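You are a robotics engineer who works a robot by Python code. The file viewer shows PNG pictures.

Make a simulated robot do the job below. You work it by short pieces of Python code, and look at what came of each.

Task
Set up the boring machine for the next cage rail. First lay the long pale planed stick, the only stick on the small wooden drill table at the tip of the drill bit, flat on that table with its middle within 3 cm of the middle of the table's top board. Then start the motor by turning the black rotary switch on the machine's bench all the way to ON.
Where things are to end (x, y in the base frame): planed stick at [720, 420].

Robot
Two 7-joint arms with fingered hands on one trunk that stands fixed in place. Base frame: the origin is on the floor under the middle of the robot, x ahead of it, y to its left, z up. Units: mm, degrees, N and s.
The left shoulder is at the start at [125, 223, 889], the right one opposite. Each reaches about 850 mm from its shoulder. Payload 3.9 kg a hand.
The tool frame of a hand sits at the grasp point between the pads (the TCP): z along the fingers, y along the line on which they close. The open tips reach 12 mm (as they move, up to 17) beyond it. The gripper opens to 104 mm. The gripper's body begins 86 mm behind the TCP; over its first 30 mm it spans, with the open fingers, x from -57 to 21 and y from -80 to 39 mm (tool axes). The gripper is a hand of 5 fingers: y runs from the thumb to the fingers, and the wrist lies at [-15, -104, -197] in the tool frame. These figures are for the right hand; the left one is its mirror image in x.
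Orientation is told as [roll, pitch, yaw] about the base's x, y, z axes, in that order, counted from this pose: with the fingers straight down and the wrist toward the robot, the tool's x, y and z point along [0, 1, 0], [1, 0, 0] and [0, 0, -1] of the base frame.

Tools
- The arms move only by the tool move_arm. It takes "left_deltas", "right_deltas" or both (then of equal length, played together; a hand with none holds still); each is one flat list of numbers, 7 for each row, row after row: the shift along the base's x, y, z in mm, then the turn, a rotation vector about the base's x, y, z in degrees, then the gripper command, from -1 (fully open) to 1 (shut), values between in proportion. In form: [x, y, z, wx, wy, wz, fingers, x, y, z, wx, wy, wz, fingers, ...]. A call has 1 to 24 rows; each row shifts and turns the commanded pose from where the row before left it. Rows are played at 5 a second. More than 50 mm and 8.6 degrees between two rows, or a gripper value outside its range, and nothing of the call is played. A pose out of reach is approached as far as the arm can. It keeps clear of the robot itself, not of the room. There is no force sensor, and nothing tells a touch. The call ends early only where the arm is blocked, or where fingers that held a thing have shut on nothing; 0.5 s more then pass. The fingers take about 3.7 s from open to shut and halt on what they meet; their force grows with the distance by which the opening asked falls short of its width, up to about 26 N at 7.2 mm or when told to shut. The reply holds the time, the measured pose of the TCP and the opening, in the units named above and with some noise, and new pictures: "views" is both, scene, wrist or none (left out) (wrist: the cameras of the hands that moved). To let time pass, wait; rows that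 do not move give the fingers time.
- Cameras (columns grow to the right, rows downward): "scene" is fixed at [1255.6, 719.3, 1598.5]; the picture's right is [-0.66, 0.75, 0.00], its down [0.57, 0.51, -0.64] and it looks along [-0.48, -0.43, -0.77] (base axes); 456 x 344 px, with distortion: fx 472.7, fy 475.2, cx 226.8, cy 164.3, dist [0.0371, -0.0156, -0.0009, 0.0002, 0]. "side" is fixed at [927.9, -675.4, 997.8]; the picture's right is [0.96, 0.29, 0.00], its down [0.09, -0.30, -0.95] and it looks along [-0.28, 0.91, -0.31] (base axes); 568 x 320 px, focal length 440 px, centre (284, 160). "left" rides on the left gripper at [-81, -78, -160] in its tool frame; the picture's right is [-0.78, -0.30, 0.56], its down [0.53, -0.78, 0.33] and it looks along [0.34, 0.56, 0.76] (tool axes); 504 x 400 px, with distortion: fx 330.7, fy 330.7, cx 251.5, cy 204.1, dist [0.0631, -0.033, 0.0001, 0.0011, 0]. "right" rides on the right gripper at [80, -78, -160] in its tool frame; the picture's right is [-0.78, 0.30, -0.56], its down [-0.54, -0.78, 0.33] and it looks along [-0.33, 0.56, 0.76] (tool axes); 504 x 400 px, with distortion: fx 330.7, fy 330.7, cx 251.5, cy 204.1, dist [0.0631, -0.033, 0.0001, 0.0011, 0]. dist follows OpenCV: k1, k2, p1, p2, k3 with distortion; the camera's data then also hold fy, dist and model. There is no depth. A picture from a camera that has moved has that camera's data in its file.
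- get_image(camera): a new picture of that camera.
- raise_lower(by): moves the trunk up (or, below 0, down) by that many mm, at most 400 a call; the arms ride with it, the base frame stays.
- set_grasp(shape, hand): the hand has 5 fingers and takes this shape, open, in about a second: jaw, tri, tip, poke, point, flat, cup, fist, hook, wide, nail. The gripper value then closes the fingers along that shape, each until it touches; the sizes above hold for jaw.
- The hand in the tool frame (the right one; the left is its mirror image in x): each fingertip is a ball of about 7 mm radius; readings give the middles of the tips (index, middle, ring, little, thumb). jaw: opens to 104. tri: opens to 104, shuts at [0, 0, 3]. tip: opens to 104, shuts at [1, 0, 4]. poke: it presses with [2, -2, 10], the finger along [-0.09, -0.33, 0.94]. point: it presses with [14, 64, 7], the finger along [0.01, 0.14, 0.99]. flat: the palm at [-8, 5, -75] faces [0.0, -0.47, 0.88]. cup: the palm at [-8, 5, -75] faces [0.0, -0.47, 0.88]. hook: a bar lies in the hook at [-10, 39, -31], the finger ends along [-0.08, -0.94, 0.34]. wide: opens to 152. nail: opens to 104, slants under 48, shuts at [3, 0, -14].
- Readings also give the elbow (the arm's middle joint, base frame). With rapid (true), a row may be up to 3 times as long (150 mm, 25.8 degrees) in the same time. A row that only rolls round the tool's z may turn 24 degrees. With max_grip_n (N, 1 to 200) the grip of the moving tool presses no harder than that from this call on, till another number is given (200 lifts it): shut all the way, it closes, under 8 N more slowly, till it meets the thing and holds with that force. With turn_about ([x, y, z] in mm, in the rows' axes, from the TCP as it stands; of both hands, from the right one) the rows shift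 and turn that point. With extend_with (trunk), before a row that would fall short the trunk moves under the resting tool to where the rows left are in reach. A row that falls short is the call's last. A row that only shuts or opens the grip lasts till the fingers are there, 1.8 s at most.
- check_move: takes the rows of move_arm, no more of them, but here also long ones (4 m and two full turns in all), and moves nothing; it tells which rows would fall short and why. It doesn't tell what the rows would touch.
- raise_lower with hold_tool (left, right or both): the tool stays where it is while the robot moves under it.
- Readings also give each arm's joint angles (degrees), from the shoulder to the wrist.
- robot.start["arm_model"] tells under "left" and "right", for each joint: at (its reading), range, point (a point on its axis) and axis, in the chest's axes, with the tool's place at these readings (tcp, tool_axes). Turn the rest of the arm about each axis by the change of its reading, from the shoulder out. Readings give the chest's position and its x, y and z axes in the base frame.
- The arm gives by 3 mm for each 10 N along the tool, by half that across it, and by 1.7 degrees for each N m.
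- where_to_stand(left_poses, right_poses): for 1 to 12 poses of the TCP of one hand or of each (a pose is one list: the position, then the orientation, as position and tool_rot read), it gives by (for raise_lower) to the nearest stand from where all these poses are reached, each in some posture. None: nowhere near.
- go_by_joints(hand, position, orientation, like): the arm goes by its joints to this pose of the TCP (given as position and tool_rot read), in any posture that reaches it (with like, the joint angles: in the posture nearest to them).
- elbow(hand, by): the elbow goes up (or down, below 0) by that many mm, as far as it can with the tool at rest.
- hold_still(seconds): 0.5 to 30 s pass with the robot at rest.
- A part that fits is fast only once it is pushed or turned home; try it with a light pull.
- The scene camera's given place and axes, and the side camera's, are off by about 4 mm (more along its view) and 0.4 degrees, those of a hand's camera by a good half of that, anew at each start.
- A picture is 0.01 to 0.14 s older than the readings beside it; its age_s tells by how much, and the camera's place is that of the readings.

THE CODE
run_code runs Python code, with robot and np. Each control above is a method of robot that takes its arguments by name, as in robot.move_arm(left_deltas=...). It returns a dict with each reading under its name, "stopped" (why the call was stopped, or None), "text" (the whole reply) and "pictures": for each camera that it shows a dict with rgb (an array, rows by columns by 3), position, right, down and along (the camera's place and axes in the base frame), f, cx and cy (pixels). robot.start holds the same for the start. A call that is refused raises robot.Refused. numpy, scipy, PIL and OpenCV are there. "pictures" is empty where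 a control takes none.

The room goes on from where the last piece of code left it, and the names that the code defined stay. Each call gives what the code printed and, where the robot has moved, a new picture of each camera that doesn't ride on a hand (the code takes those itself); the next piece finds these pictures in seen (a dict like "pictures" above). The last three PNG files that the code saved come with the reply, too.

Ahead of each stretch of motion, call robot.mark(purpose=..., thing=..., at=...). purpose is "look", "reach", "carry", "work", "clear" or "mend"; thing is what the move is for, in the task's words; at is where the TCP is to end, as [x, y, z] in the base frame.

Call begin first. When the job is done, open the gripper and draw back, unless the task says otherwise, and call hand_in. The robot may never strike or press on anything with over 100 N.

Request:
begin()

```text
The code runs in /workdir/runs/start0.
time_s: 0.0
left_position: [421.2, 421.2, 810.5]
left_tool_rot: [-0.1, 0.1, 0.1]
left_width: 103.7
left_shape: jaw
left_fingertips: [[-5.8, 57.8, 3.2], [10.7, 58.9, 4.2], [27.9, 59.9, -0.2], [43.2, 56.8, -19.0], [0.5, -59.5, 2.7]]
left_joint angles: [29.5, 66.3, 42.0, 129.1, 78.8, -108.4, 22.8]
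left_elbow: [152.7, 526.9, 769.7]
right_position: [589.9, -48.3, 831.0]
right_tool_rot: [0.0, 0.1, 0.0]
right_width: 103.6
right_shape: jaw
right_fingertips: [[6.1, 57.8, 3.1], [-10.6, 58.8, 4.0], [-27.5, 59.6, 0.3], [-42.8, 57.3, -18.8], [0.2, -59.1, 2.4]]
right_joint angles: [119.4, 24.9, -69.8, 105.2, -116.8, 101.9, -107.7]
right_elbow: [431.3, -344.7, 923.8]
trunk travel left (down, up): [-45.0, 347.0]
chest position: [91.1, 1.3, 905.5]
chest axes: [[0.9109, -0.0003, -0.4126], [-0.0004, 1.0, -0.0015], [0.4126, 0.0016, 0.9109]]
at 0 s; pictures: scene, side
```

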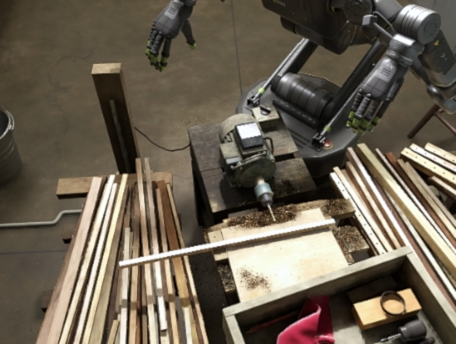

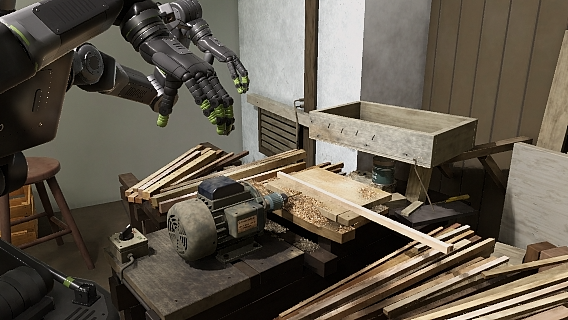

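```python
from PIL import Image
import cv2, json
print(robot.start.keys())
P={}
for c in ['scene','side','left','right']:
    r=robot.get_image(camera=c)
    p=r['pictures'][c]; P[c]=p
    print(c,{k:v for k,v in p.items() if k!='rgb'})
def save(rgb,name,s=3,box=None):
    im=Image.fromarray(np.asarray(rgb).astype(np.uint8))
    if box: im=im.crop(box)
    im=im.resize((int(im.width*s),int(im.height*s)),Image.BICUBIC); im.save(name)
save(P['scene']['rgb'],'scene.png',3); save(P['side']['rgb'],'side.png',3)
save(np.hstack([P['left']['rgb'],P['right']['rgb']]),'w.png',1.7)
print(robot.start['arm_model'])
```

```text
dict_keys(['stopped', 'text', 'time_s', 'left_position', 'left_tool_rot', 'left_width', 'left_shape', 'left_fingertips', 'left_joint angles', 'left_elbow', 'right_position', 'right_tool_rot', 'right_width', 'right_shape', 'right_fingertips', 'right_joint angles', 'right_elbow', 'trunk travel left (down, up)', 'chest position', 'chest axes', 'pictures', 'arm_model'])
scene {'position': array([1255.6,  719.3, 1598.5]), 'right': array([-0.6639,  0.7479,  0.    ]), 'down': array([ 0.5721,  0.5079, -0.644 ]), 'along': array([-0.4816, -0.4275, -0.765 ]), 'f': 472.7, 'cx': 226.8, 'cy': 164.3, 'fy': 475.2, 'dist': array([ 0.0371, -0.0156, -0.0009,  0.0002,  0.    ]), 'model': 'radial', 'age_s': 0.088}
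side {'position': array([ 927.9, -675.4,  997.8]), 'right': array([0.9557, 0.2945, 0.    ]), 'down': array([ 0.0914, -0.2968, -0.9506]), 'along': array([-0.2799,  0.9084, -0.3105]), 'f': 439.6, 'cx': 284.0, 'cy': 160.0, 'age_s': 0.075}
left {'position': array([342.8, 341.4, 969.3]), 'right': array([-0.2952, -0.7776, -0.5552]), 'down': array([-0.7778,  0.533 , -0.333 ]), 'along': array([ 0.5549,  0.3335, -0.7622]), 'f': 330.7, 'cx': 251.5, 'cy': 204.1, 'fy': 330.7, 'dist': array([ 0.0631, -0.033 ,  0.0001,  0.0011,  0.    ]), 'model': 'radial', 'age_s': 0.03}
right {'position': array([512.1,  31.9, 991.5]), 'right': array([ 0.2971, -0.7748,  0.558 ]), 'down': array([-0.7768, -0.5361, -0.3306]), 'along': array([ 0.5553, -0.3352, -0.7612]), 'f': 330.7, 'cx': 251.5, 'cy': 204.1, 'fy': 330.7, 'dist': array([ 0.0631, -0.033 ,  0.0001,  0.0011,  0.    ]), 'model': 'radial', 'age_s': 0.022}
{'left': {'at': [29.53, 66.29, 42.02, 129.06, 78.8, -108.45, 22.81], 'range': [[-66.0, 170.0], [-23.0, 147.0], [-147.0, 147.0], [2.0, 144.0], [-164.0, 164.0], [-115.0, 115.0], [-172.0, 172.0]], 'point': [[37.0, 152.2, 0.0], [36.9, 221.7, 0.1], [56.5, 311.7, -34.1], [108.9, 527.2, -95.9], [129.8, 509.1, -1.0], [158.6, 433.2, 187.9], [206.9, 433.3, 161.6]], 'axis': [[0.0006, -1.0, -0.0014], [0.8686, -0.0001, 0.4955], [-0.1987, -0.9162, 0.348], [0.9187, -0.2978, -0.2596], [-0.14, 0.3692, -0.9188], [-0.184, -0.9214, -0.3422], [-0.8786, -0.0019, 0.4775]], 'slides': [False, False, False, False, False, False, False], 'tcp': [335.4, 418.6, 51.6], 'tool_axes': [[-0.0012, 1.0, 0.0018], [0.9101, 0.0003, 0.4144], [0.4144, 0.0021, -0.9101]]}, 'right': {'at': [119.4, 24.88, -69.84, 105.23, -116.76, 101.91, -107.66], 'range': [[-66.0, 170.0], [-23.0, 147.0], [-147.0, 147.0], [2.0, 144.0], [-164.0, 164.0], [-115.0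, 115.0], [-172.0, 172.0]], 'point': [[37.2, -154.9, -0.4], [37.2, -224.4, -0.5], [114.8, -265.8, 43.4], [299.2, -345.3, 155.9], [311.4, -258.8, 202.1], [303.1, -67.2, 276.3], [351.4, -67.1, 250.1]], 'axis': [[0.0006, -1.0, -0.0014], [0.4936, 0.0015, -0.8697], [0.7892, -0.4209, 0.4472], [-0.5893, -0.3141, 0.7443], [-0.0405, 0.9317, 0.3611], [-0.4552, 0.3045, -0.8367], [0.8787, 0.0018, -0.4774]], 'slides': [False, False, False, False, False, False, False], 'tcp': [479.9, -51.8, 140.1], 'tool_axes': [[-0.001, 1.0, 0.0018], [0.9101, 0.0002, 0.4145], [0.4145, 0.0021, -0.9101]]}}
at 0 s; pictures: scene.png, side.png, w.png
```

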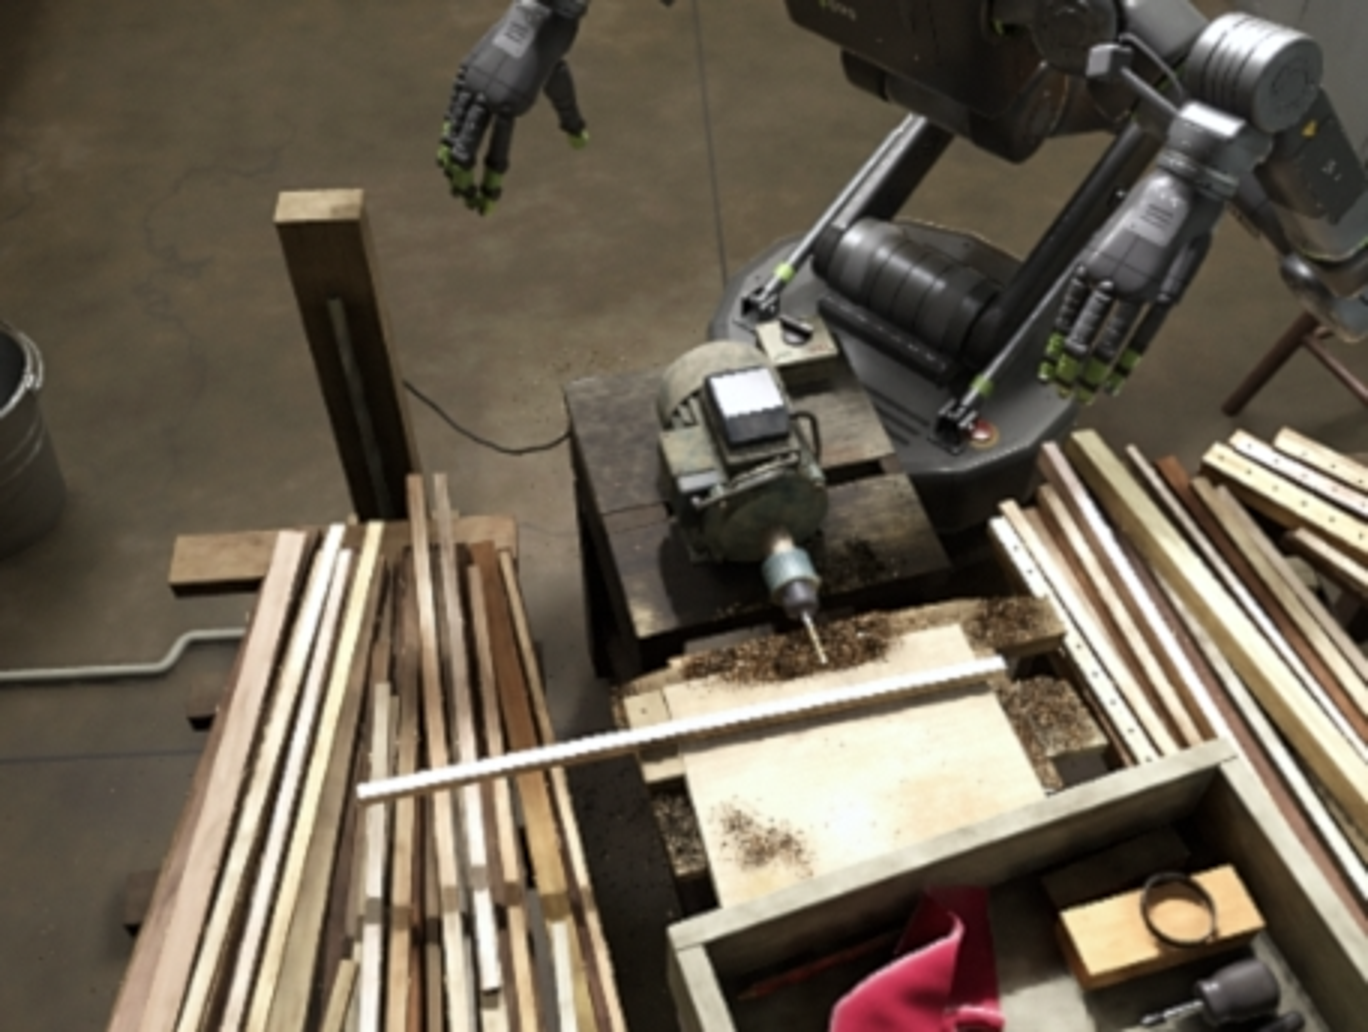

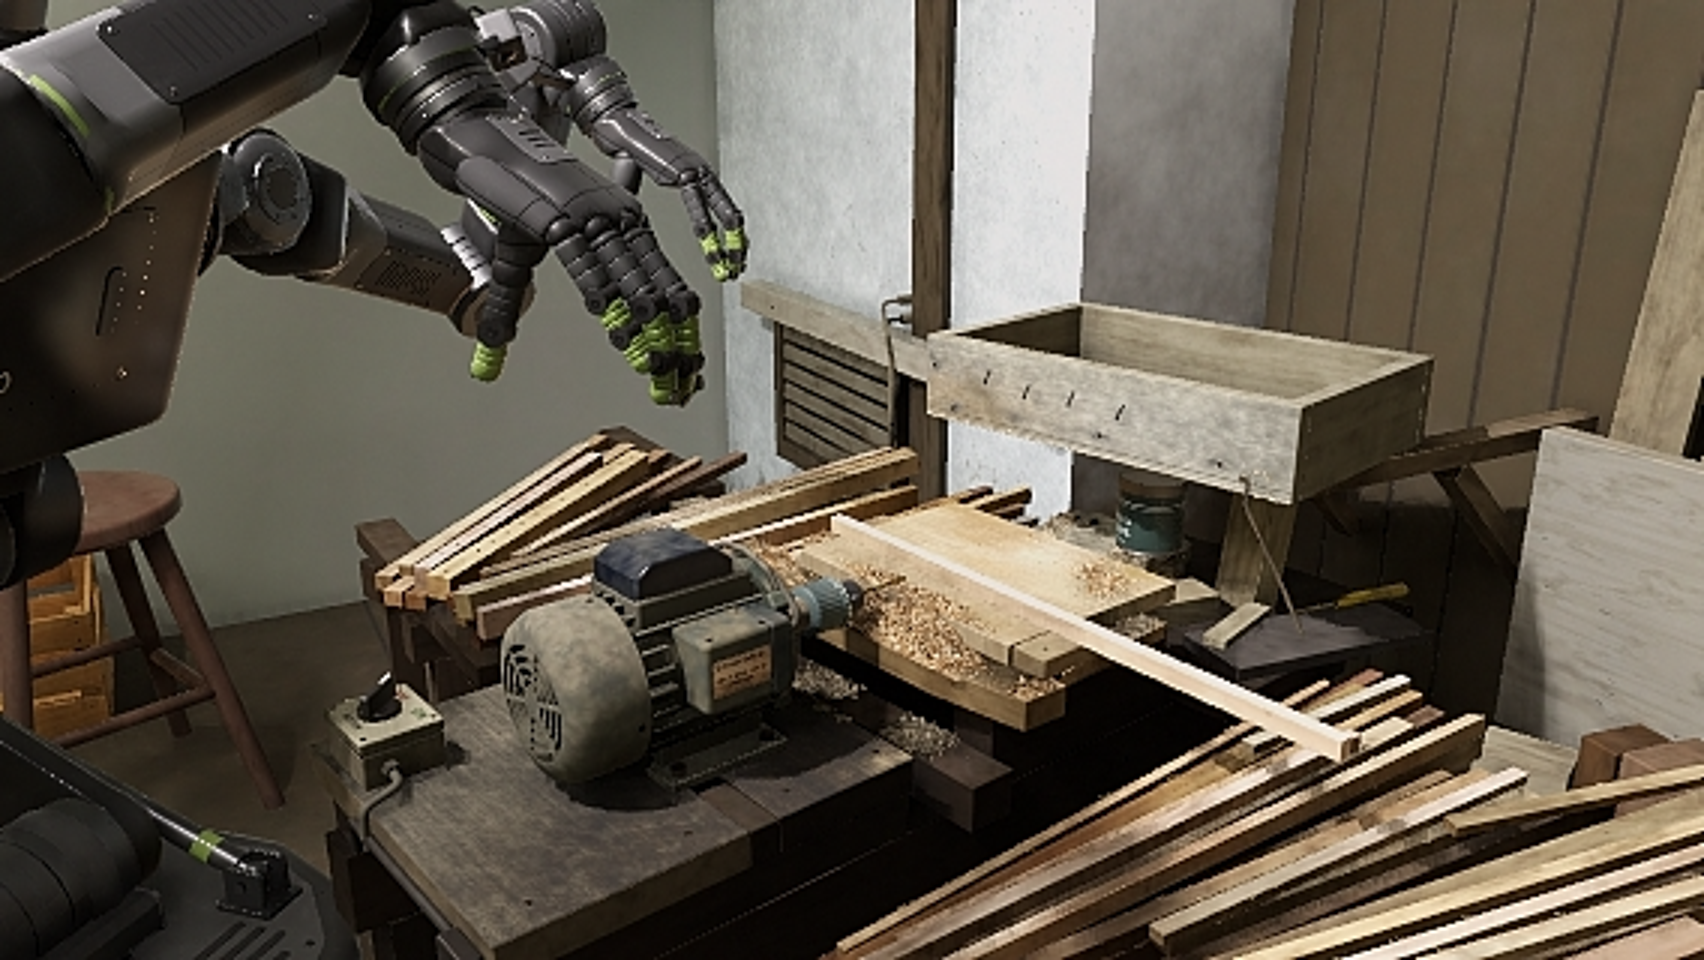

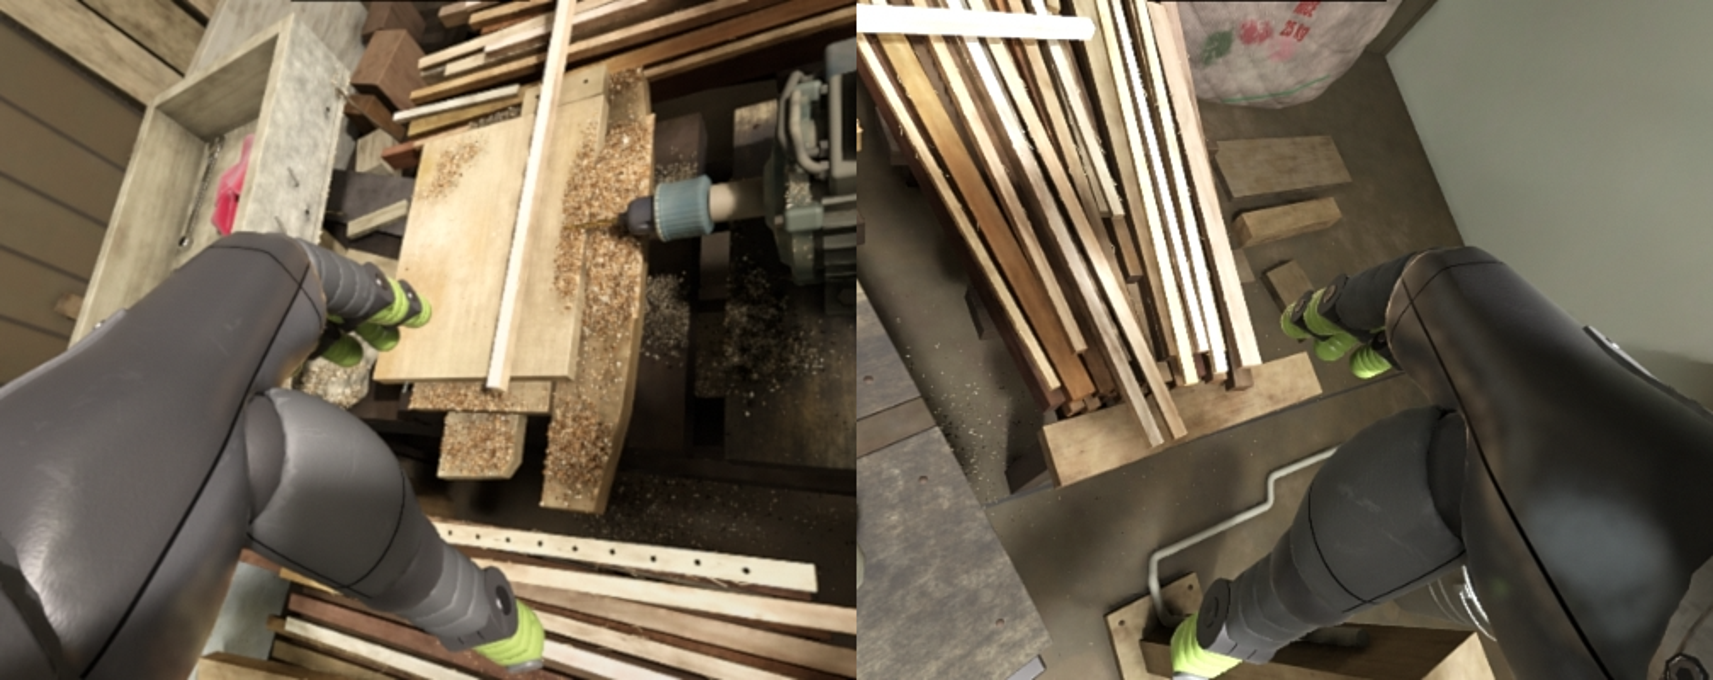

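```python
from PIL import ImageDraw
def KD(p):
    K=np.array([[p['f'],0,p['cx']],[0,p.get('fy',p['f']),p['cy']],[0,0,1.]])
    return K,np.array(p.get('dist',np.zeros(5)),float)
def RR(p): return np.array([p['right'],p['down'],p['along']],float)
def ray(p,u,v):
    K,D=KD(p); x=cv2.undistortPoints(np.array([[[u,v]]],float),K,D)[0,0]
    d=RR(p).T@np.array([x[0],x[1],1.]); return np.array(p['position'],float),d/np.linalg.norm(d)
def proj(p,X):
    K,D=KD(p); X=np.atleast_2d(np.array(X,float)); c=(X-p['position'])@RR(p).T
    return cv2.projectPoints(c,np.zeros(3),np.zeros(3),K,D)[0][:,0]
def tri(obs):
    A=np.zeros((3,3));b=np.zeros(3);rs=[]
    for p,u,v in obs:
        o,d=ray(p,u,v);M=np.eye(3)-np.outer(d,d);A+=M;b+=M@o;rs.append((o,M))
    X=np.linalg.solve(A,b);return X.round(1),[round(float(np.linalg.norm(M@(X-o))),1) for o,M in rs]
def onz(p,u,v,z):
    o,d=ray(p,u,v);return (o+d*(z-o[2])/d[2]).round(1)
def crop(p,box,s,name=None,step=10,pts=None):
    x0,y0,x1,y1=box
    im=Image.fromarray(np.asarray(p['rgb']).astype(np.uint8)).crop(box).resize((int((x1-x0)*s),int((y1-y0)*s)),Image.BICUBIC)
    d=ImageDraw.Draw(im)
    for x in range((x0//step+1)*step,x1,step):
        X=(x-x0+.5)*s; d.line([X,0,X,8],fill='cyan'); d.text((X+2,8),str(x),fill='cyan')
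    for y in range((y0//step+1)*step,y1,step):
        Y=(y-y0+.5)*s; d.line([0,Y,8,Y],fill='cyan'); d.text((10,Y-5),str(y),fill='cyan')
    for x in range((x0//step+1)*step,x1,step):
        for y in range((y0//step+1)*step,y1,step):
            X=(x-x0+.5)*s;Y=(y-y0+.5)*s; d.ellipse([X-1,Y-1,X+1,Y+1],fill='cyan')
    if pts is not None:
        for u,v in proj(p,pts):
            X=(u-x0+.5)*s;Y=(v-y0+.5)*s; d.ellipse([X-3,Y-3,X+3,Y+3],outline='red',width=2)
    if name: im.save(name)
    return im
crop(P['scene'],(110,185,370,310),6,'a.png')
crop(P['side'],(250,155,470,265),7,'b.png')
crop(P['left'],(200,0,400,250),5,'c.png')
```

```text
at 0 s; pictures: a.png, b.png, c.png
```

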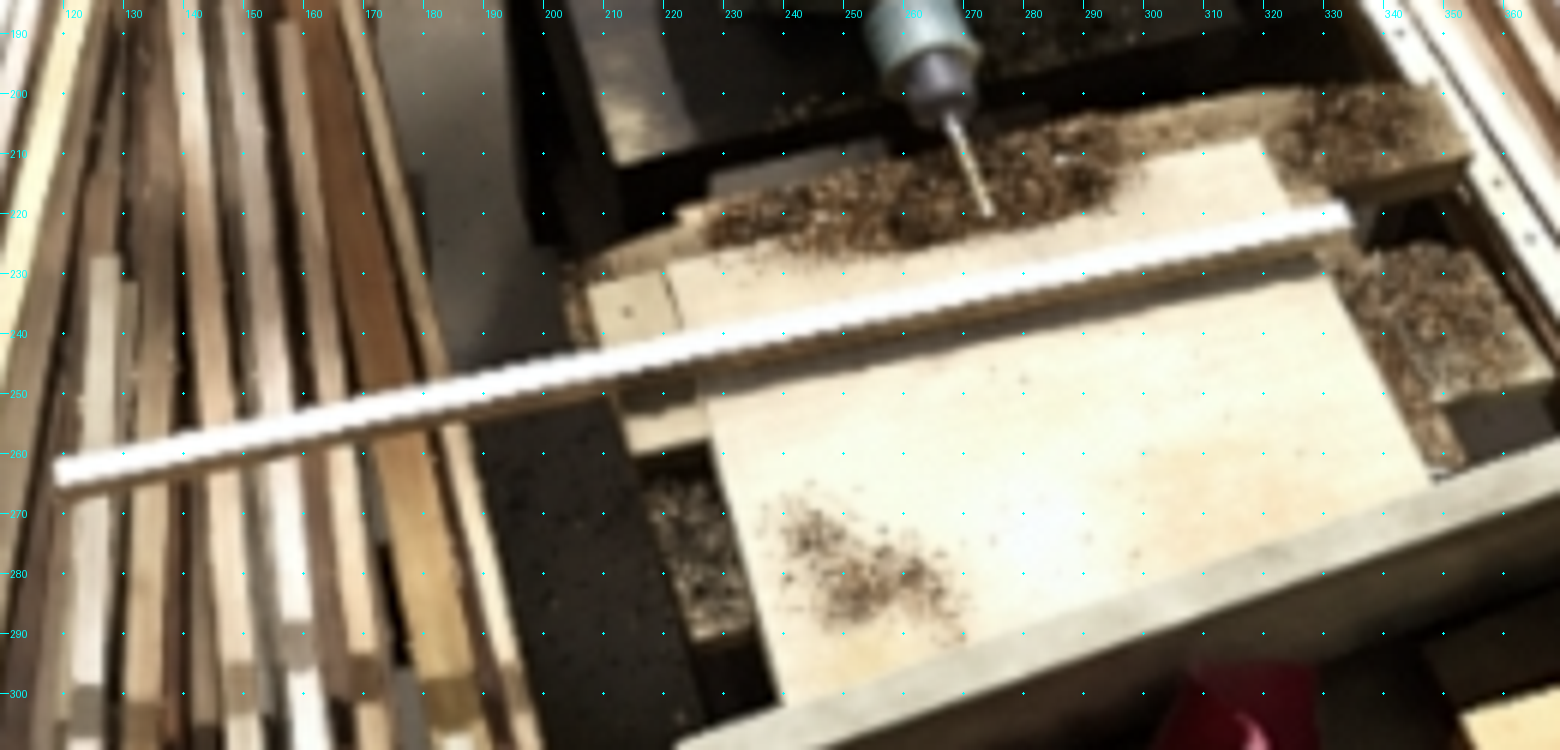

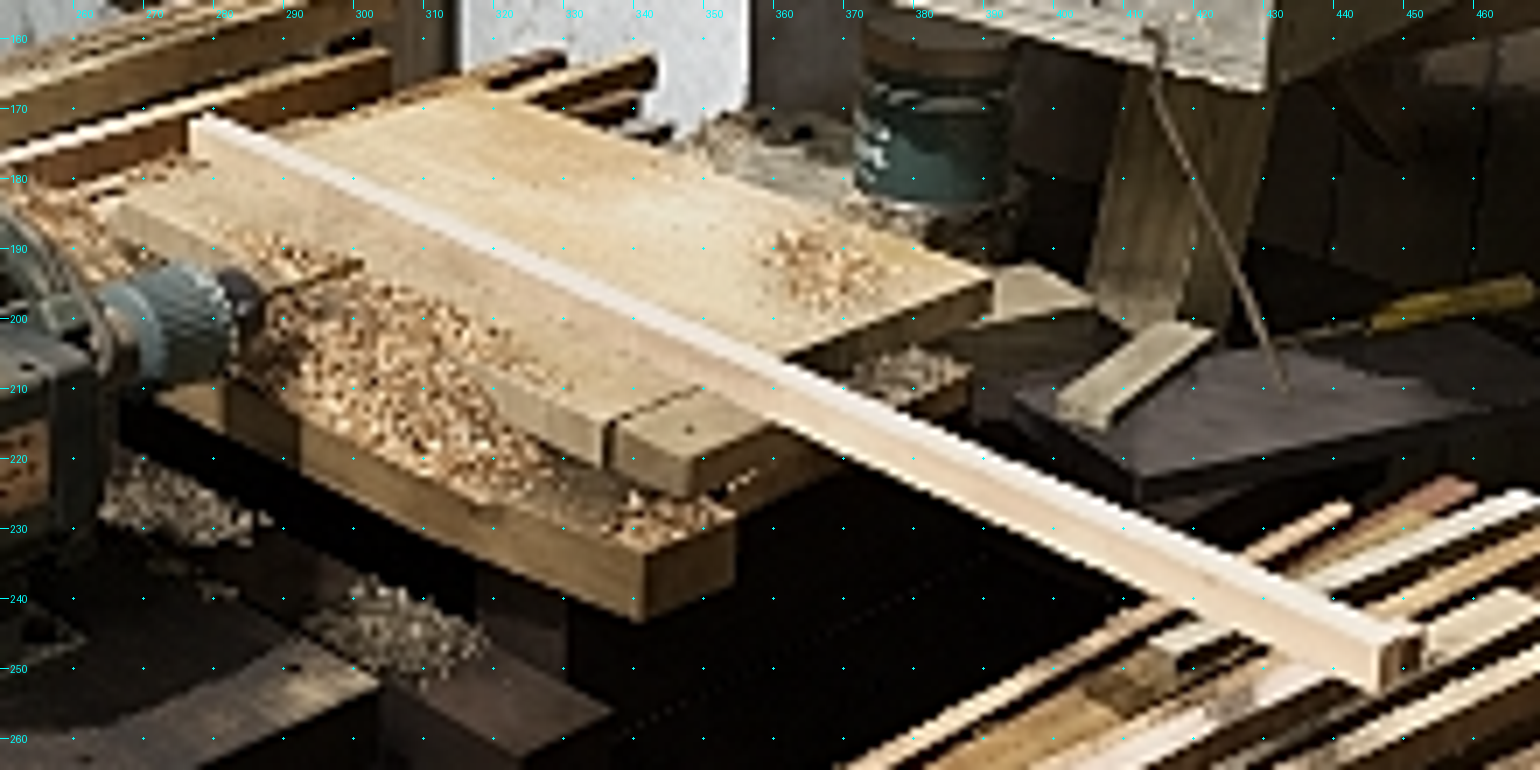

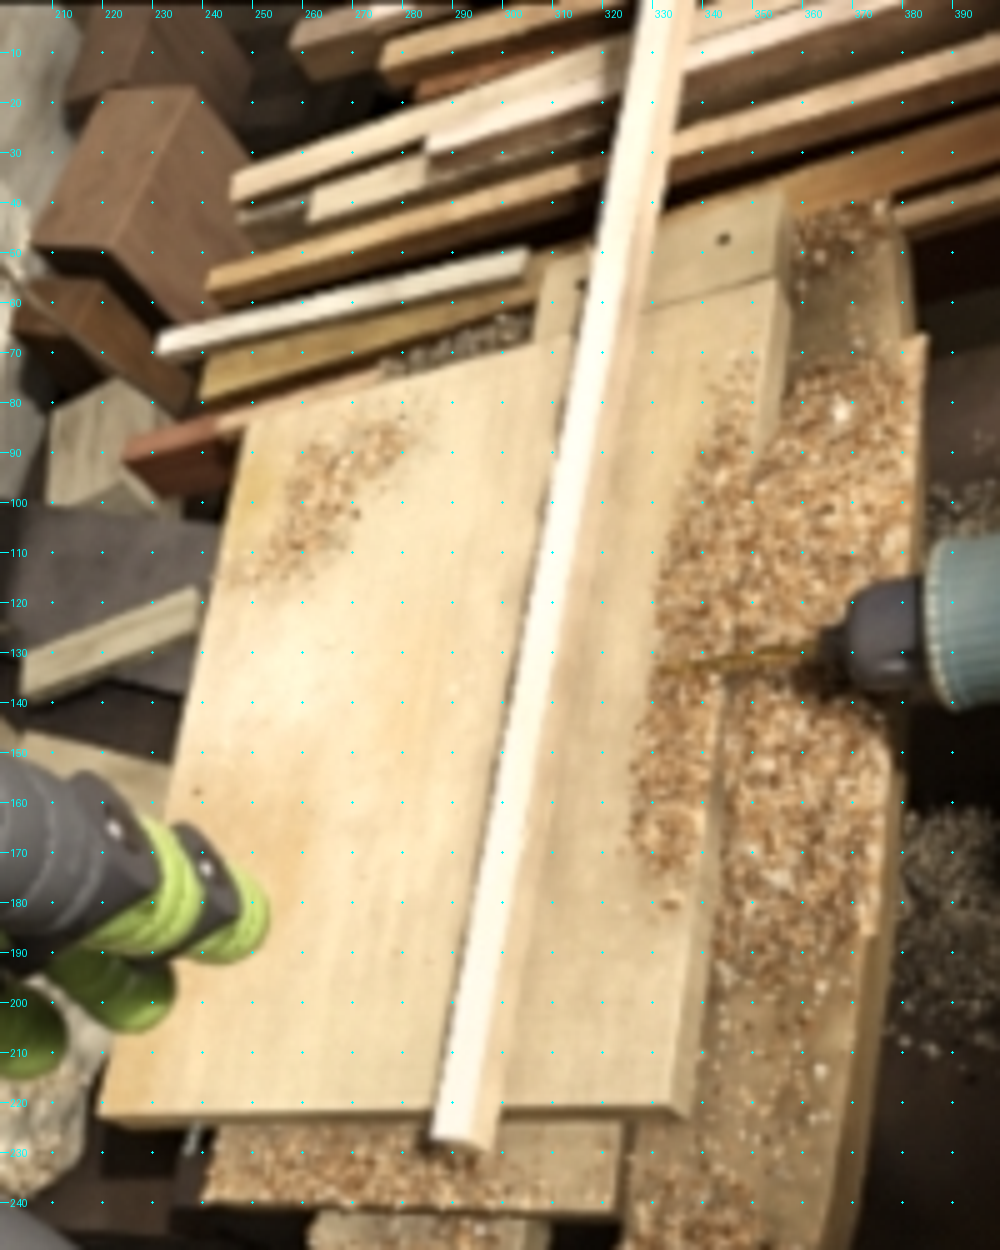

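```python
sc,sd,lf,rt=P['scene'],P['side'],P['left'],P['right']
print('stick L top',tri([(sc,333.7,220),(sd,278,171.3),(lf,290,227)]))
print('stick R top',tri([(sc,118.7,263.2),(sd,449.3,246),(rt,(1093-857)/1.7,27/1.7)]))
print('board near-left',tri([(sc,319.3,207.7),(sd,265.7,183.7),(lf,333,220)]))
print('board near-right',tri([(sc,220.3,228.8),(sd,336,215.2),(lf,354,54.5)]))
print('board far-left',tri([(sd,316,166),(lf,219,222.3)]))
print('board far-right',tri([(sd,391.3,194.5),(lf,248.8,84)]))
print('screw',tri([(sc,214,236.5),(sd,348,215.7),(lf,344.3,47.3)]))
print('bit tip',tri([(sc,274.3,220.3),(sd,301.3,192),(lf,331,134)]))
print('tray near-right top',tri([(sc,223,309.5),(sd,433.5,135.5)]))
print('tray near-left top',tri([(sc,409.5,246.5),(sd,309,111.5)]))
print('switch',tri([(sc,265,109),(sd,126.5,231)]))
crop(sc,(240,90,295,140),18,'a.png',5)
crop(sd,(100,215,160,275),16,'b.png',5)
crop(rt,(0,0,180,60),8,'c.png')
```

```text
stick L top (array([560.3, 473.3, 568.5]), [3.1, 4.5, 2.3])
stick R top (array([1011.6,  155.7,  566.6]), [2.3, 1.7, 3.1])
board near-left (array([542.3, 418. , 550. ]), [2.3, 5.2, 4.2])
board near-right (array([769.9, 266.2, 553. ]), [1.4, 3.7, 3.0])
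board far-left (array([645. , 587. , 559.2]), [3.1, 3.1])
board far-right (array([883.9, 436.1, 553.6]), [3.3, 3.3])
screw (array([797.4, 269.9, 553.2]), [1.6, 3.3, 2.4])
bit tip (array([660.4, 358.1, 561.8]), [2.0, 3.5, 2.3])
tray near-right top (array([974.6, 462.2, 711.3]), [2.3, 2.3])
tray near-left top (array([601.5, 665.2, 707.7]), [4.1, 4.1])
switch (array([332.4,  65.9, 541.4]), [1.2, 1.2])
at 0 s; pictures: a.png, b.png, c.png
```

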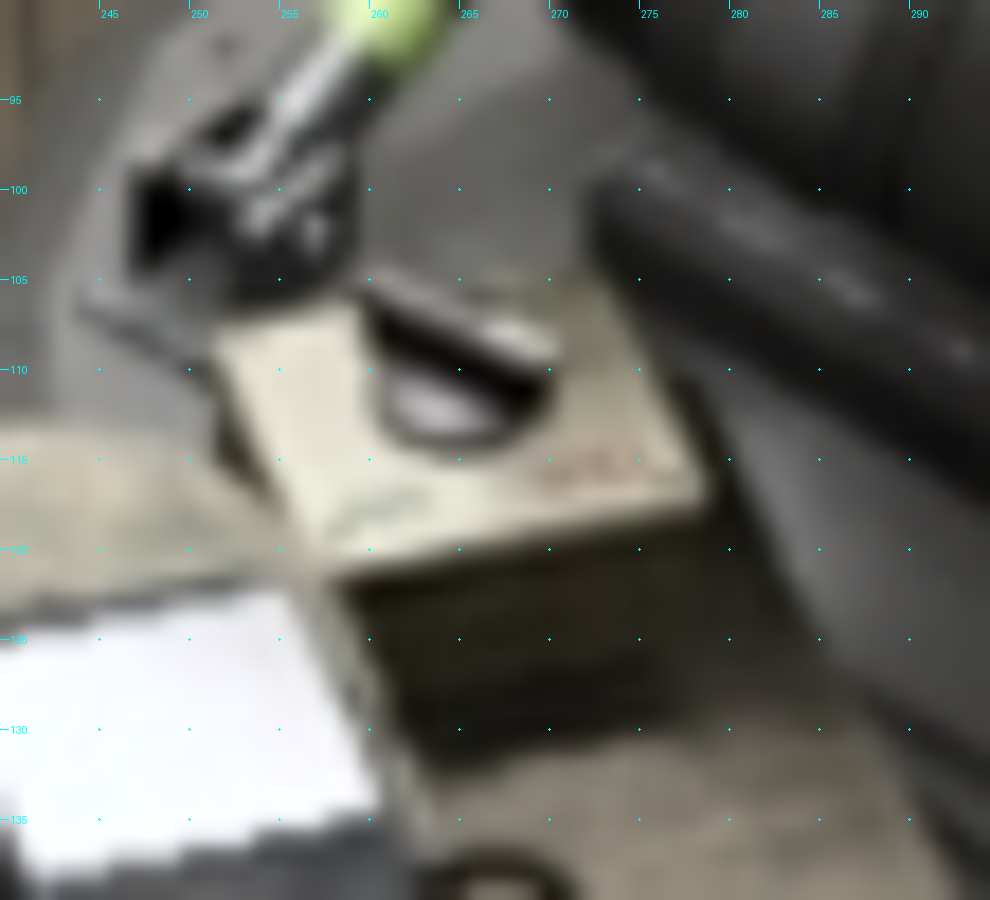

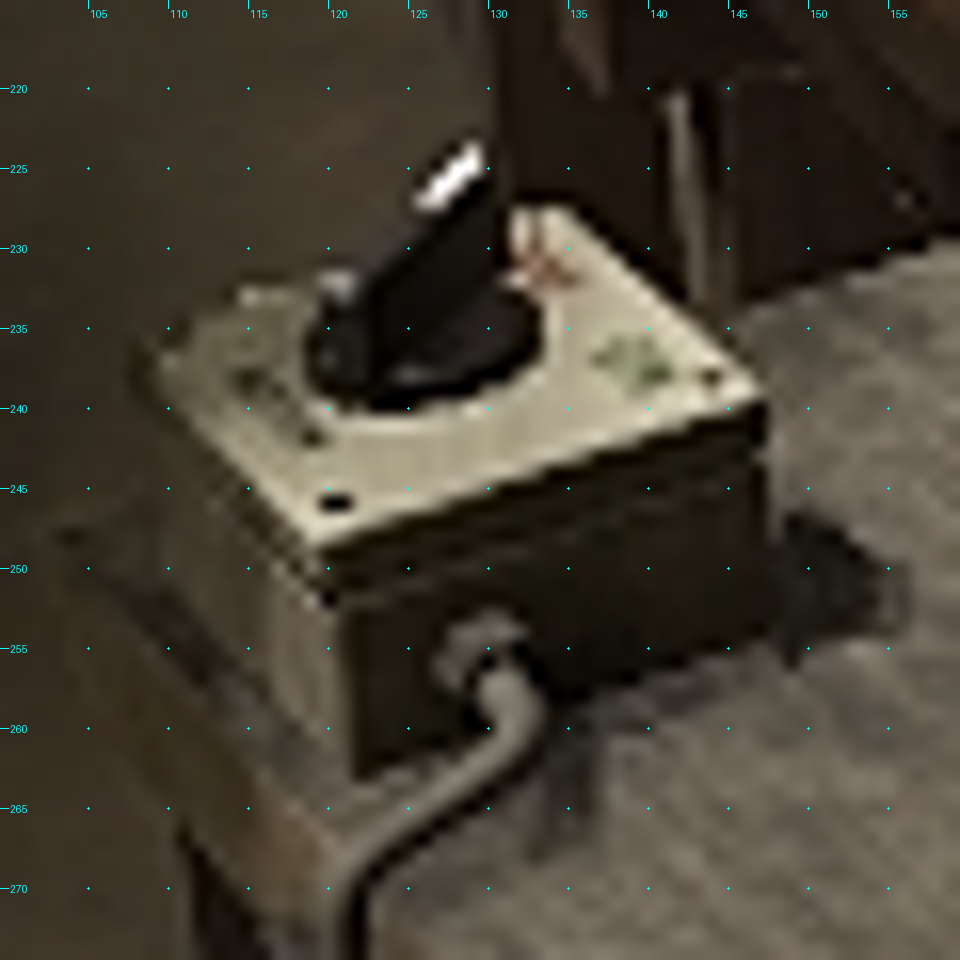

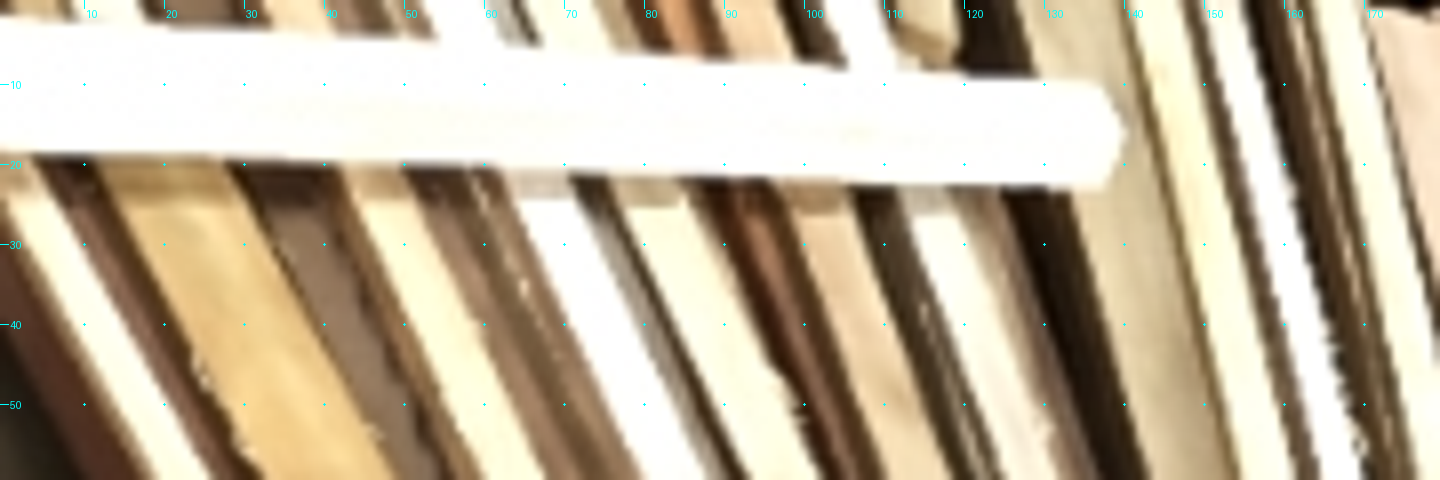

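```python
from scipy.spatial.transform import Rotation as Rot
R0=np.array([[0,1,0],[1,0,0],[0,0,-1.]]).T
def Rm(rpy): return Rot.from_euler('xyz',rpy,degrees=True)
def delta(p0,r0,p1,r1,g):
    return list(np.array(p1,float)-np.array(p0,float))+list((Rm(r1)*Rm(r0).inv()).as_rotvec(degrees=True))+[g]
S=robot.start
p0,r0=S['left_position'],S['left_tool_rot']
way=[([786,314,640],[0,0,55]),([786,314,566],[0,0,55]),([786,314,590],[0,0,55]),([716,423,590],[0,0,55]),([716,423,566],[0,0,55]),([716,423,680],[0,0,55]),([332,66,680],[0,0,10]),([332,66,548],[0,0,10]),([332,66,548],[0,0,-35]),([332,66,548],[0,0,-85])]
rows=[];a=(p0,r0)
for w in way: rows+=delta(*a,*w,0); a=w
print(robot.check_move(left_deltas=[float(x) for x in rows])['text'])
print(robot.where_to_stand(left_poses=[w[0]+w[1] for w in way])['text'])
# switch box corners
for n,a,b in [('c1',(251.3,108.3),(119,248.7)),('c2',(257,121.3),(147.3,238.8)),('c3',(279,117.3),(134,227)),('c4',(272.5,104.3),(107.5,237))]:
    print(n,tri([(sc,*a),(sd,*b)]))
print('bar tip',tri([(sc,270,109.3),(sd,129,223.8)]),'bar tail',tri([(sc,259.8,105),(sd,121,232.3)]))
print('motor cap',tri([(sc,247,130),(sd,222,182)]))
```

```text
left hand would fall short: row 7, 8, 9, 10 (row 7: joint 4, 6 at its end (1 is at the shoulder); short by 159.0 mm and 13.0 degrees; another posture of the arm reaches the last pose; with extend_with the robot looks for a place from which the rows are in reach)
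left fingertips at the last pose, as now bent (base frame): [[330.0, 7.0, 546.0], [347.0, 7.0, 545.0], [364.0, 8.0, 549.0], [378.0, 12.0, 568.0], [326.0, 124.0, 547.0]]
by: None
c1 (array([344.9,  19.4, 524.2]), [1.1, 1.1])
c2 (array([380. ,  72.5, 525.9]), [1.5, 1.5])
c3 (array([317.3, 113.5, 525.4]), [2.2, 2.2])
c4 (array([283.3,  59.5, 522.8]), [0.2, 0.2])
bar tip (array([328.5,  83.2, 549.6]), [2.3, 2.3]) bar tail (array([334.3,  45.5, 548.3]), [1.7, 1.7])
motor cap (array([530. , 150. , 651.4]), [0.8, 0.8])
at 0 s; pictures: scene, side
```

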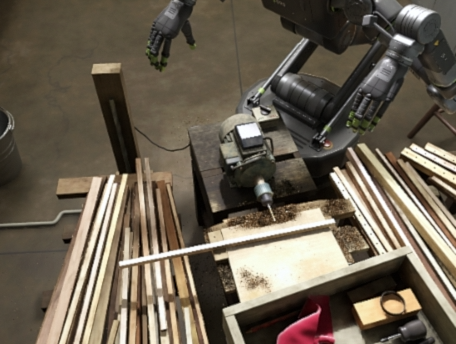

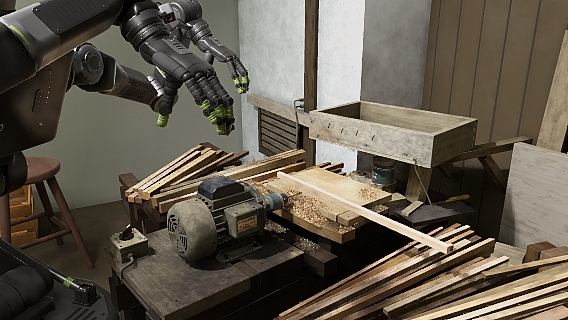

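```python
for hand in ['left','right']:
    for z in [548,620]:
        out=[]
        for yaw in [-170,-130,-90,-60,-35,-10,10,50,100,140,189]:
            r=robot.where_to_stand(**{hand+'_poses':[[331,65,z,0,0,yaw]]})
            out.append((yaw,r.get('by')))
        print(hand,z,out)
```

```text
left 548 [(-170, 0.0), (-130, 0.0), (-90, 0.0), (-60, 100.0), (-35, 100.0), (-10, 100.0), (10, 0.0), (50, 100.0), (100, 0.0), (140, 0.0), (189, 0.0)]
left 620 [(-170, 0.0), (-130, 0.0), (-90, 0.0), (-60, 100.0), (-35, 100.0), (-10, 100.0), (10, 100.0), (50, 0.0), (100, 0.0), (140, 0.0), (189, 0.0)]
right 548 [(-170, 0.0), (-130, 0.0), (-90, 0.0), (-60, 0.0), (-35, 0.0), (-10, 0.0), (10, 0.0), (50, 0.0), (100, 0.0), (140, 0.0), (189, 0.0)]
right 620 [(-170, 0.0), (-130, 0.0), (-90, 0.0), (-60, 0.0), (-35, 0.0), (-10, 0.0), (10, 0.0), (50, 0.0), (100, 0.0), (140, 0.0), (189, 0.0)]
at 0 s; pictures: scene, side
```

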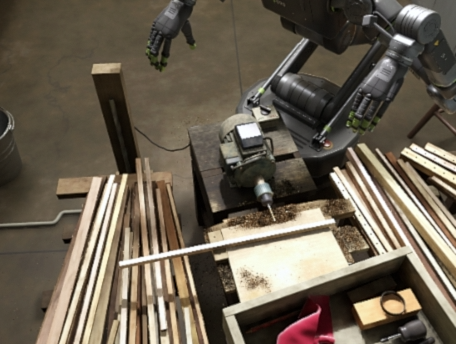

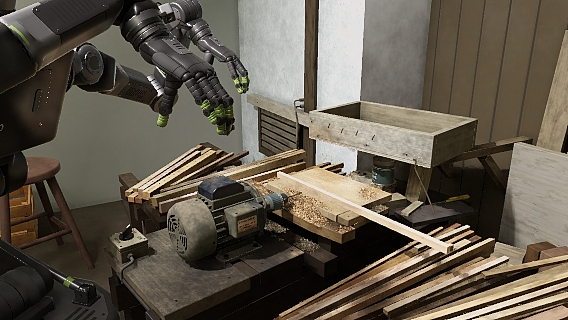

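```python
def chk(hand,way,start=None,show=True):
    a=start or (S[hand+'_position'],S[hand+'_tool_rot']); rows=[]
    for w in way: rows+=delta(*a,*w,0); a=w
    try: t=robot.check_move(**{hand+'_deltas':[float(x) for x in rows]})['text']
    except robot.Refused as e: t='REF '+str(e)
    if show: print(t.split('\n')[0])
    return t
K=[331,65]
def sw(y0,pre=[]):
    return pre+[(K+[640],[0,0,y0]),(K+[545],[0,0,y0]),(K+[545],[0,0,y0-30]),(K+[545],[0,0,y0-60]),(K+[545],[0,0,y0-95]),(K+[640],[0,0,y0-95])]
chk('right',sw(9))
chk('right',sw(189,[([460,0,780],[0,0,95])]))
chk('right',sw(99))
chk('left',sw(9))
chk('left',sw(-171,[([400,250,780],[0,0,-85])]))
chk('left',sw(-81))
AM=S['arm_model']
def fk(hand,q,st):
    m=AM[hand];T=np.eye(4);pts=[]
    for i in range(7):
        a=np.array(m['axis'][i]);p=np.array(m['point'][i])
        pts.append(T[:3,:3]@p+T[:3,3])
        R=Rot.from_rotvec(a*np.radians(q[i]-m['at'][i])).as_matrix()
        M=np.eye(4);M[:3,:3]=R;M[:3,3]=p-R@p;T=T@M
    C=np.array(st['chest axes']).T;c=np.array(st['chest position'])
    return C@(T[:3,:3]@m['tcp']+T[:3,3])+c, C@T[:3,:3]@np.array(m['tool_axes']).T, np.array([C@p+c for p in pts])
for h in ['left','right']:
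    p,R,pts=fk(h,S[h+'_joint angles'],S);print(p.round(),R.round(2),pts.round())
```

```text
every row is in reach
right hand would fall short: row 1, 2, 3, 4, 5, 6 (row 1: joint 7 at its end (1 is at the shoulder); short by 35.0 mm and 22.0 degrees; another posture of the arm reaches the last pose; with extend_with the robot looks for a place from which the rows are in reach)
every row is in reach
left hand would fall short: row 1, 2, 3, 4, 5, 6 (row 1: joint 4 at its end (1 is at the shoulder); short by 322.0 mm and 7.0 degrees; the last pose is in reach with the trunk moved by 50.0 mm; with extend_with the robot looks for a place from which the rows are in reach)
every row is in reach
left hand would fall short: row 1, 2, 3 (row 1: joint 4 at its end (1 is at the shoulder); short by 265.0 mm and 53.0 degrees; another posture of the arm reaches the last pose; with extend_with the robot looks for a place from which the rows are in reach)
[418. 420. 813.] [[ 0.  1.  0.]
 [ 1. -0.  0.]
 [ 0.  0. -1.]] [[ 125.  153.  890.]
 [ 125.  223.  890.]
 [ 128.  313.  851.]
 [ 150.  528.  772.]
 [ 209.  510.  850.]
 [ 313.  435. 1010.]
 [ 346.  435.  967.]]
[586. -51. 836.] [[-0.  1.  0.]
 [ 1.  0.  0.]
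 [ 0.  0. -1.]] [[ 125. -154.  890.]
 [ 125. -223.  890.]
 [ 214. -264.  898.]
 [ 428. -344.  925.]
 [ 458. -257.  962.]
 [ 481.  -66. 1032.]
 [ 515.  -66.  989.]]
at 0 s; pictures: scene, side
```

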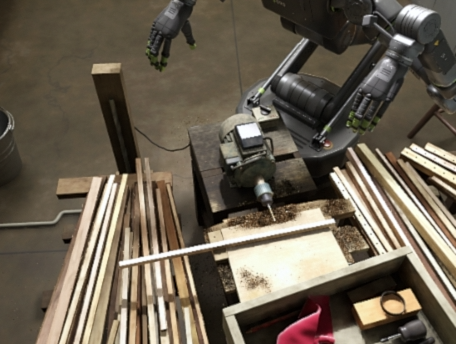

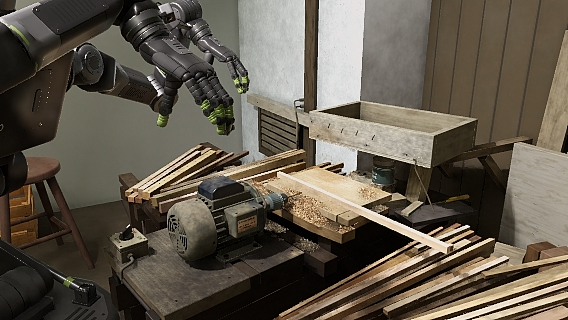

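```python
cur={h:[np.array(S[h+'_position'],float),np.array(S[h+'_tool_rot'],float),-1.] for h in ['left','right']}
def G(w): return 1-2*w/104.
def mkrows(hand,way,step=35,ang=7.5):
    p,r,g=cur[hand];rows=[]
    for w in way:
        p1,r1,g1=np.array(w[0],float),np.array(w[1],float),w[2]
        d=np.array(delta(p,r,p1,r1,0))
        st=w[3] if len(w)>3 else step
        n=int(max(1,np.ceil(np.linalg.norm(d[:3])/st),np.ceil(np.linalg.norm(d[3:6])/ang)))
        for i in range(n): rows+=list(d[:6]/n)+[g+(g1-g)*(i+1)/n]
        p,r,g=p1,r1,g1
    return [float(x) for x in rows],[p,r,g]
def rep(r,hand):
    print('stopped',r['stopped'],'t',r['time_s'])
    for k in ['position','tool_rot','width','fingertips','joint angles','elbow']: print(k,r[hand+'_'+k])
    print('chest',r['chest position'])
def go(hand,way,views='wrist',step=35,ang=7.5,**kw):
    global last
    rows,end=mkrows(hand,way,step,ang)
    if views: kw['views']=views
    last=robot.move_arm(**{hand+'_deltas':rows},**kw);cur[hand]=end;rep(last,hand);return last
robot.mark(purpose='reach',thing='planed stick',at=[786,314,566])
r=go('left',[([700,340,700],[0,0,42],G(55)),([786,314,625],[0,0,55],G(44),30)])
L1=r['pictures']['left']
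print(r['text'])
crop(L1,(0,0,504,400),2.8,'a.png',20,pts=[[560.3,473.3,568],[1011.6,155.7,568],[786,314.5,568],[797.4,269.9,553.2],[883.9,436.1,553.6],[769.9,266.2,553],[645,587,553],[542.3,418,553],[660.4,358.1,561.8]])
```

```text
stopped None t 3.9
position [756.8, 322.6, 649.9]
tool_rot [0.0, -0.3, 50.6]
width 45.9
fingertips [[-6.5, 29.7, 4.2], [11.2, 30.2, 4.7], [26.9, 31.6, 0.0], [43.0, 33.6, -12.1], [-0.1, -30.9, 2.6]]
joint angles [-65.7, 146.0, 82.5, 65.8, 55.3, -79.6, 88.0]
elbow [405.6, 387.9, 885.9]
chest [93.8, 2.1, 903.3]
time_s: 3.9
left_position: [756.8, 322.6, 649.9]
left_tool_rot: [0.0, -0.3, 50.6]
left_width: 45.9
left_shape: jaw
left_fingertips: [[-6.5, 29.7, 4.2], [11.2, 30.2, 4.7], [26.9, 31.6, 0.0], [43.0, 33.6, -12.1], [-0.1, -30.9, 2.6]]
left_joint angles: [-65.7, 146.0, 82.5, 65.8, 55.3, -79.6, 88.0]
left_elbow: [405.6, 387.9, 885.9]
left hand out of reach, approached as far as the arm can: row 12 (row 12: joint 1, 2 at its end (1 is at the shoulder); short by 10.0 mm and 1.0 degrees)
right_position: [589.5, -50.2, 832.4]
right_tool_rot: [0.0, 0.1, 0.0]
right_width: 103.6
right_shape: jaw
right_fingertips: [[6.1, 57.8, 3.1], [-10.6, 58.8, 4.0], [-27.5, 59.6, 0.3], [-42.8, 57.3, -18.8], [0.2, -59.1, 2.4]]
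right_joint angles: [119.8, 24.9, -70.0, 105.4, -116.4, 102.1, -107.4]
right_elbow: [431.2, -345.7, 924.7]
left joints allow a turn about the tool's z of: [100.0, 0.0]
trunk travel left (down, up): [-45.0, 347.0]
chest position: [93.8, 2.1, 903.3]
chest axes: [[0.9098, -0.0003, -0.415], [0.0, 1.0, -0.0007], [0.415, 0.0006, 0.9098]]
at 4 s; pictures: scene, side, a.png
```

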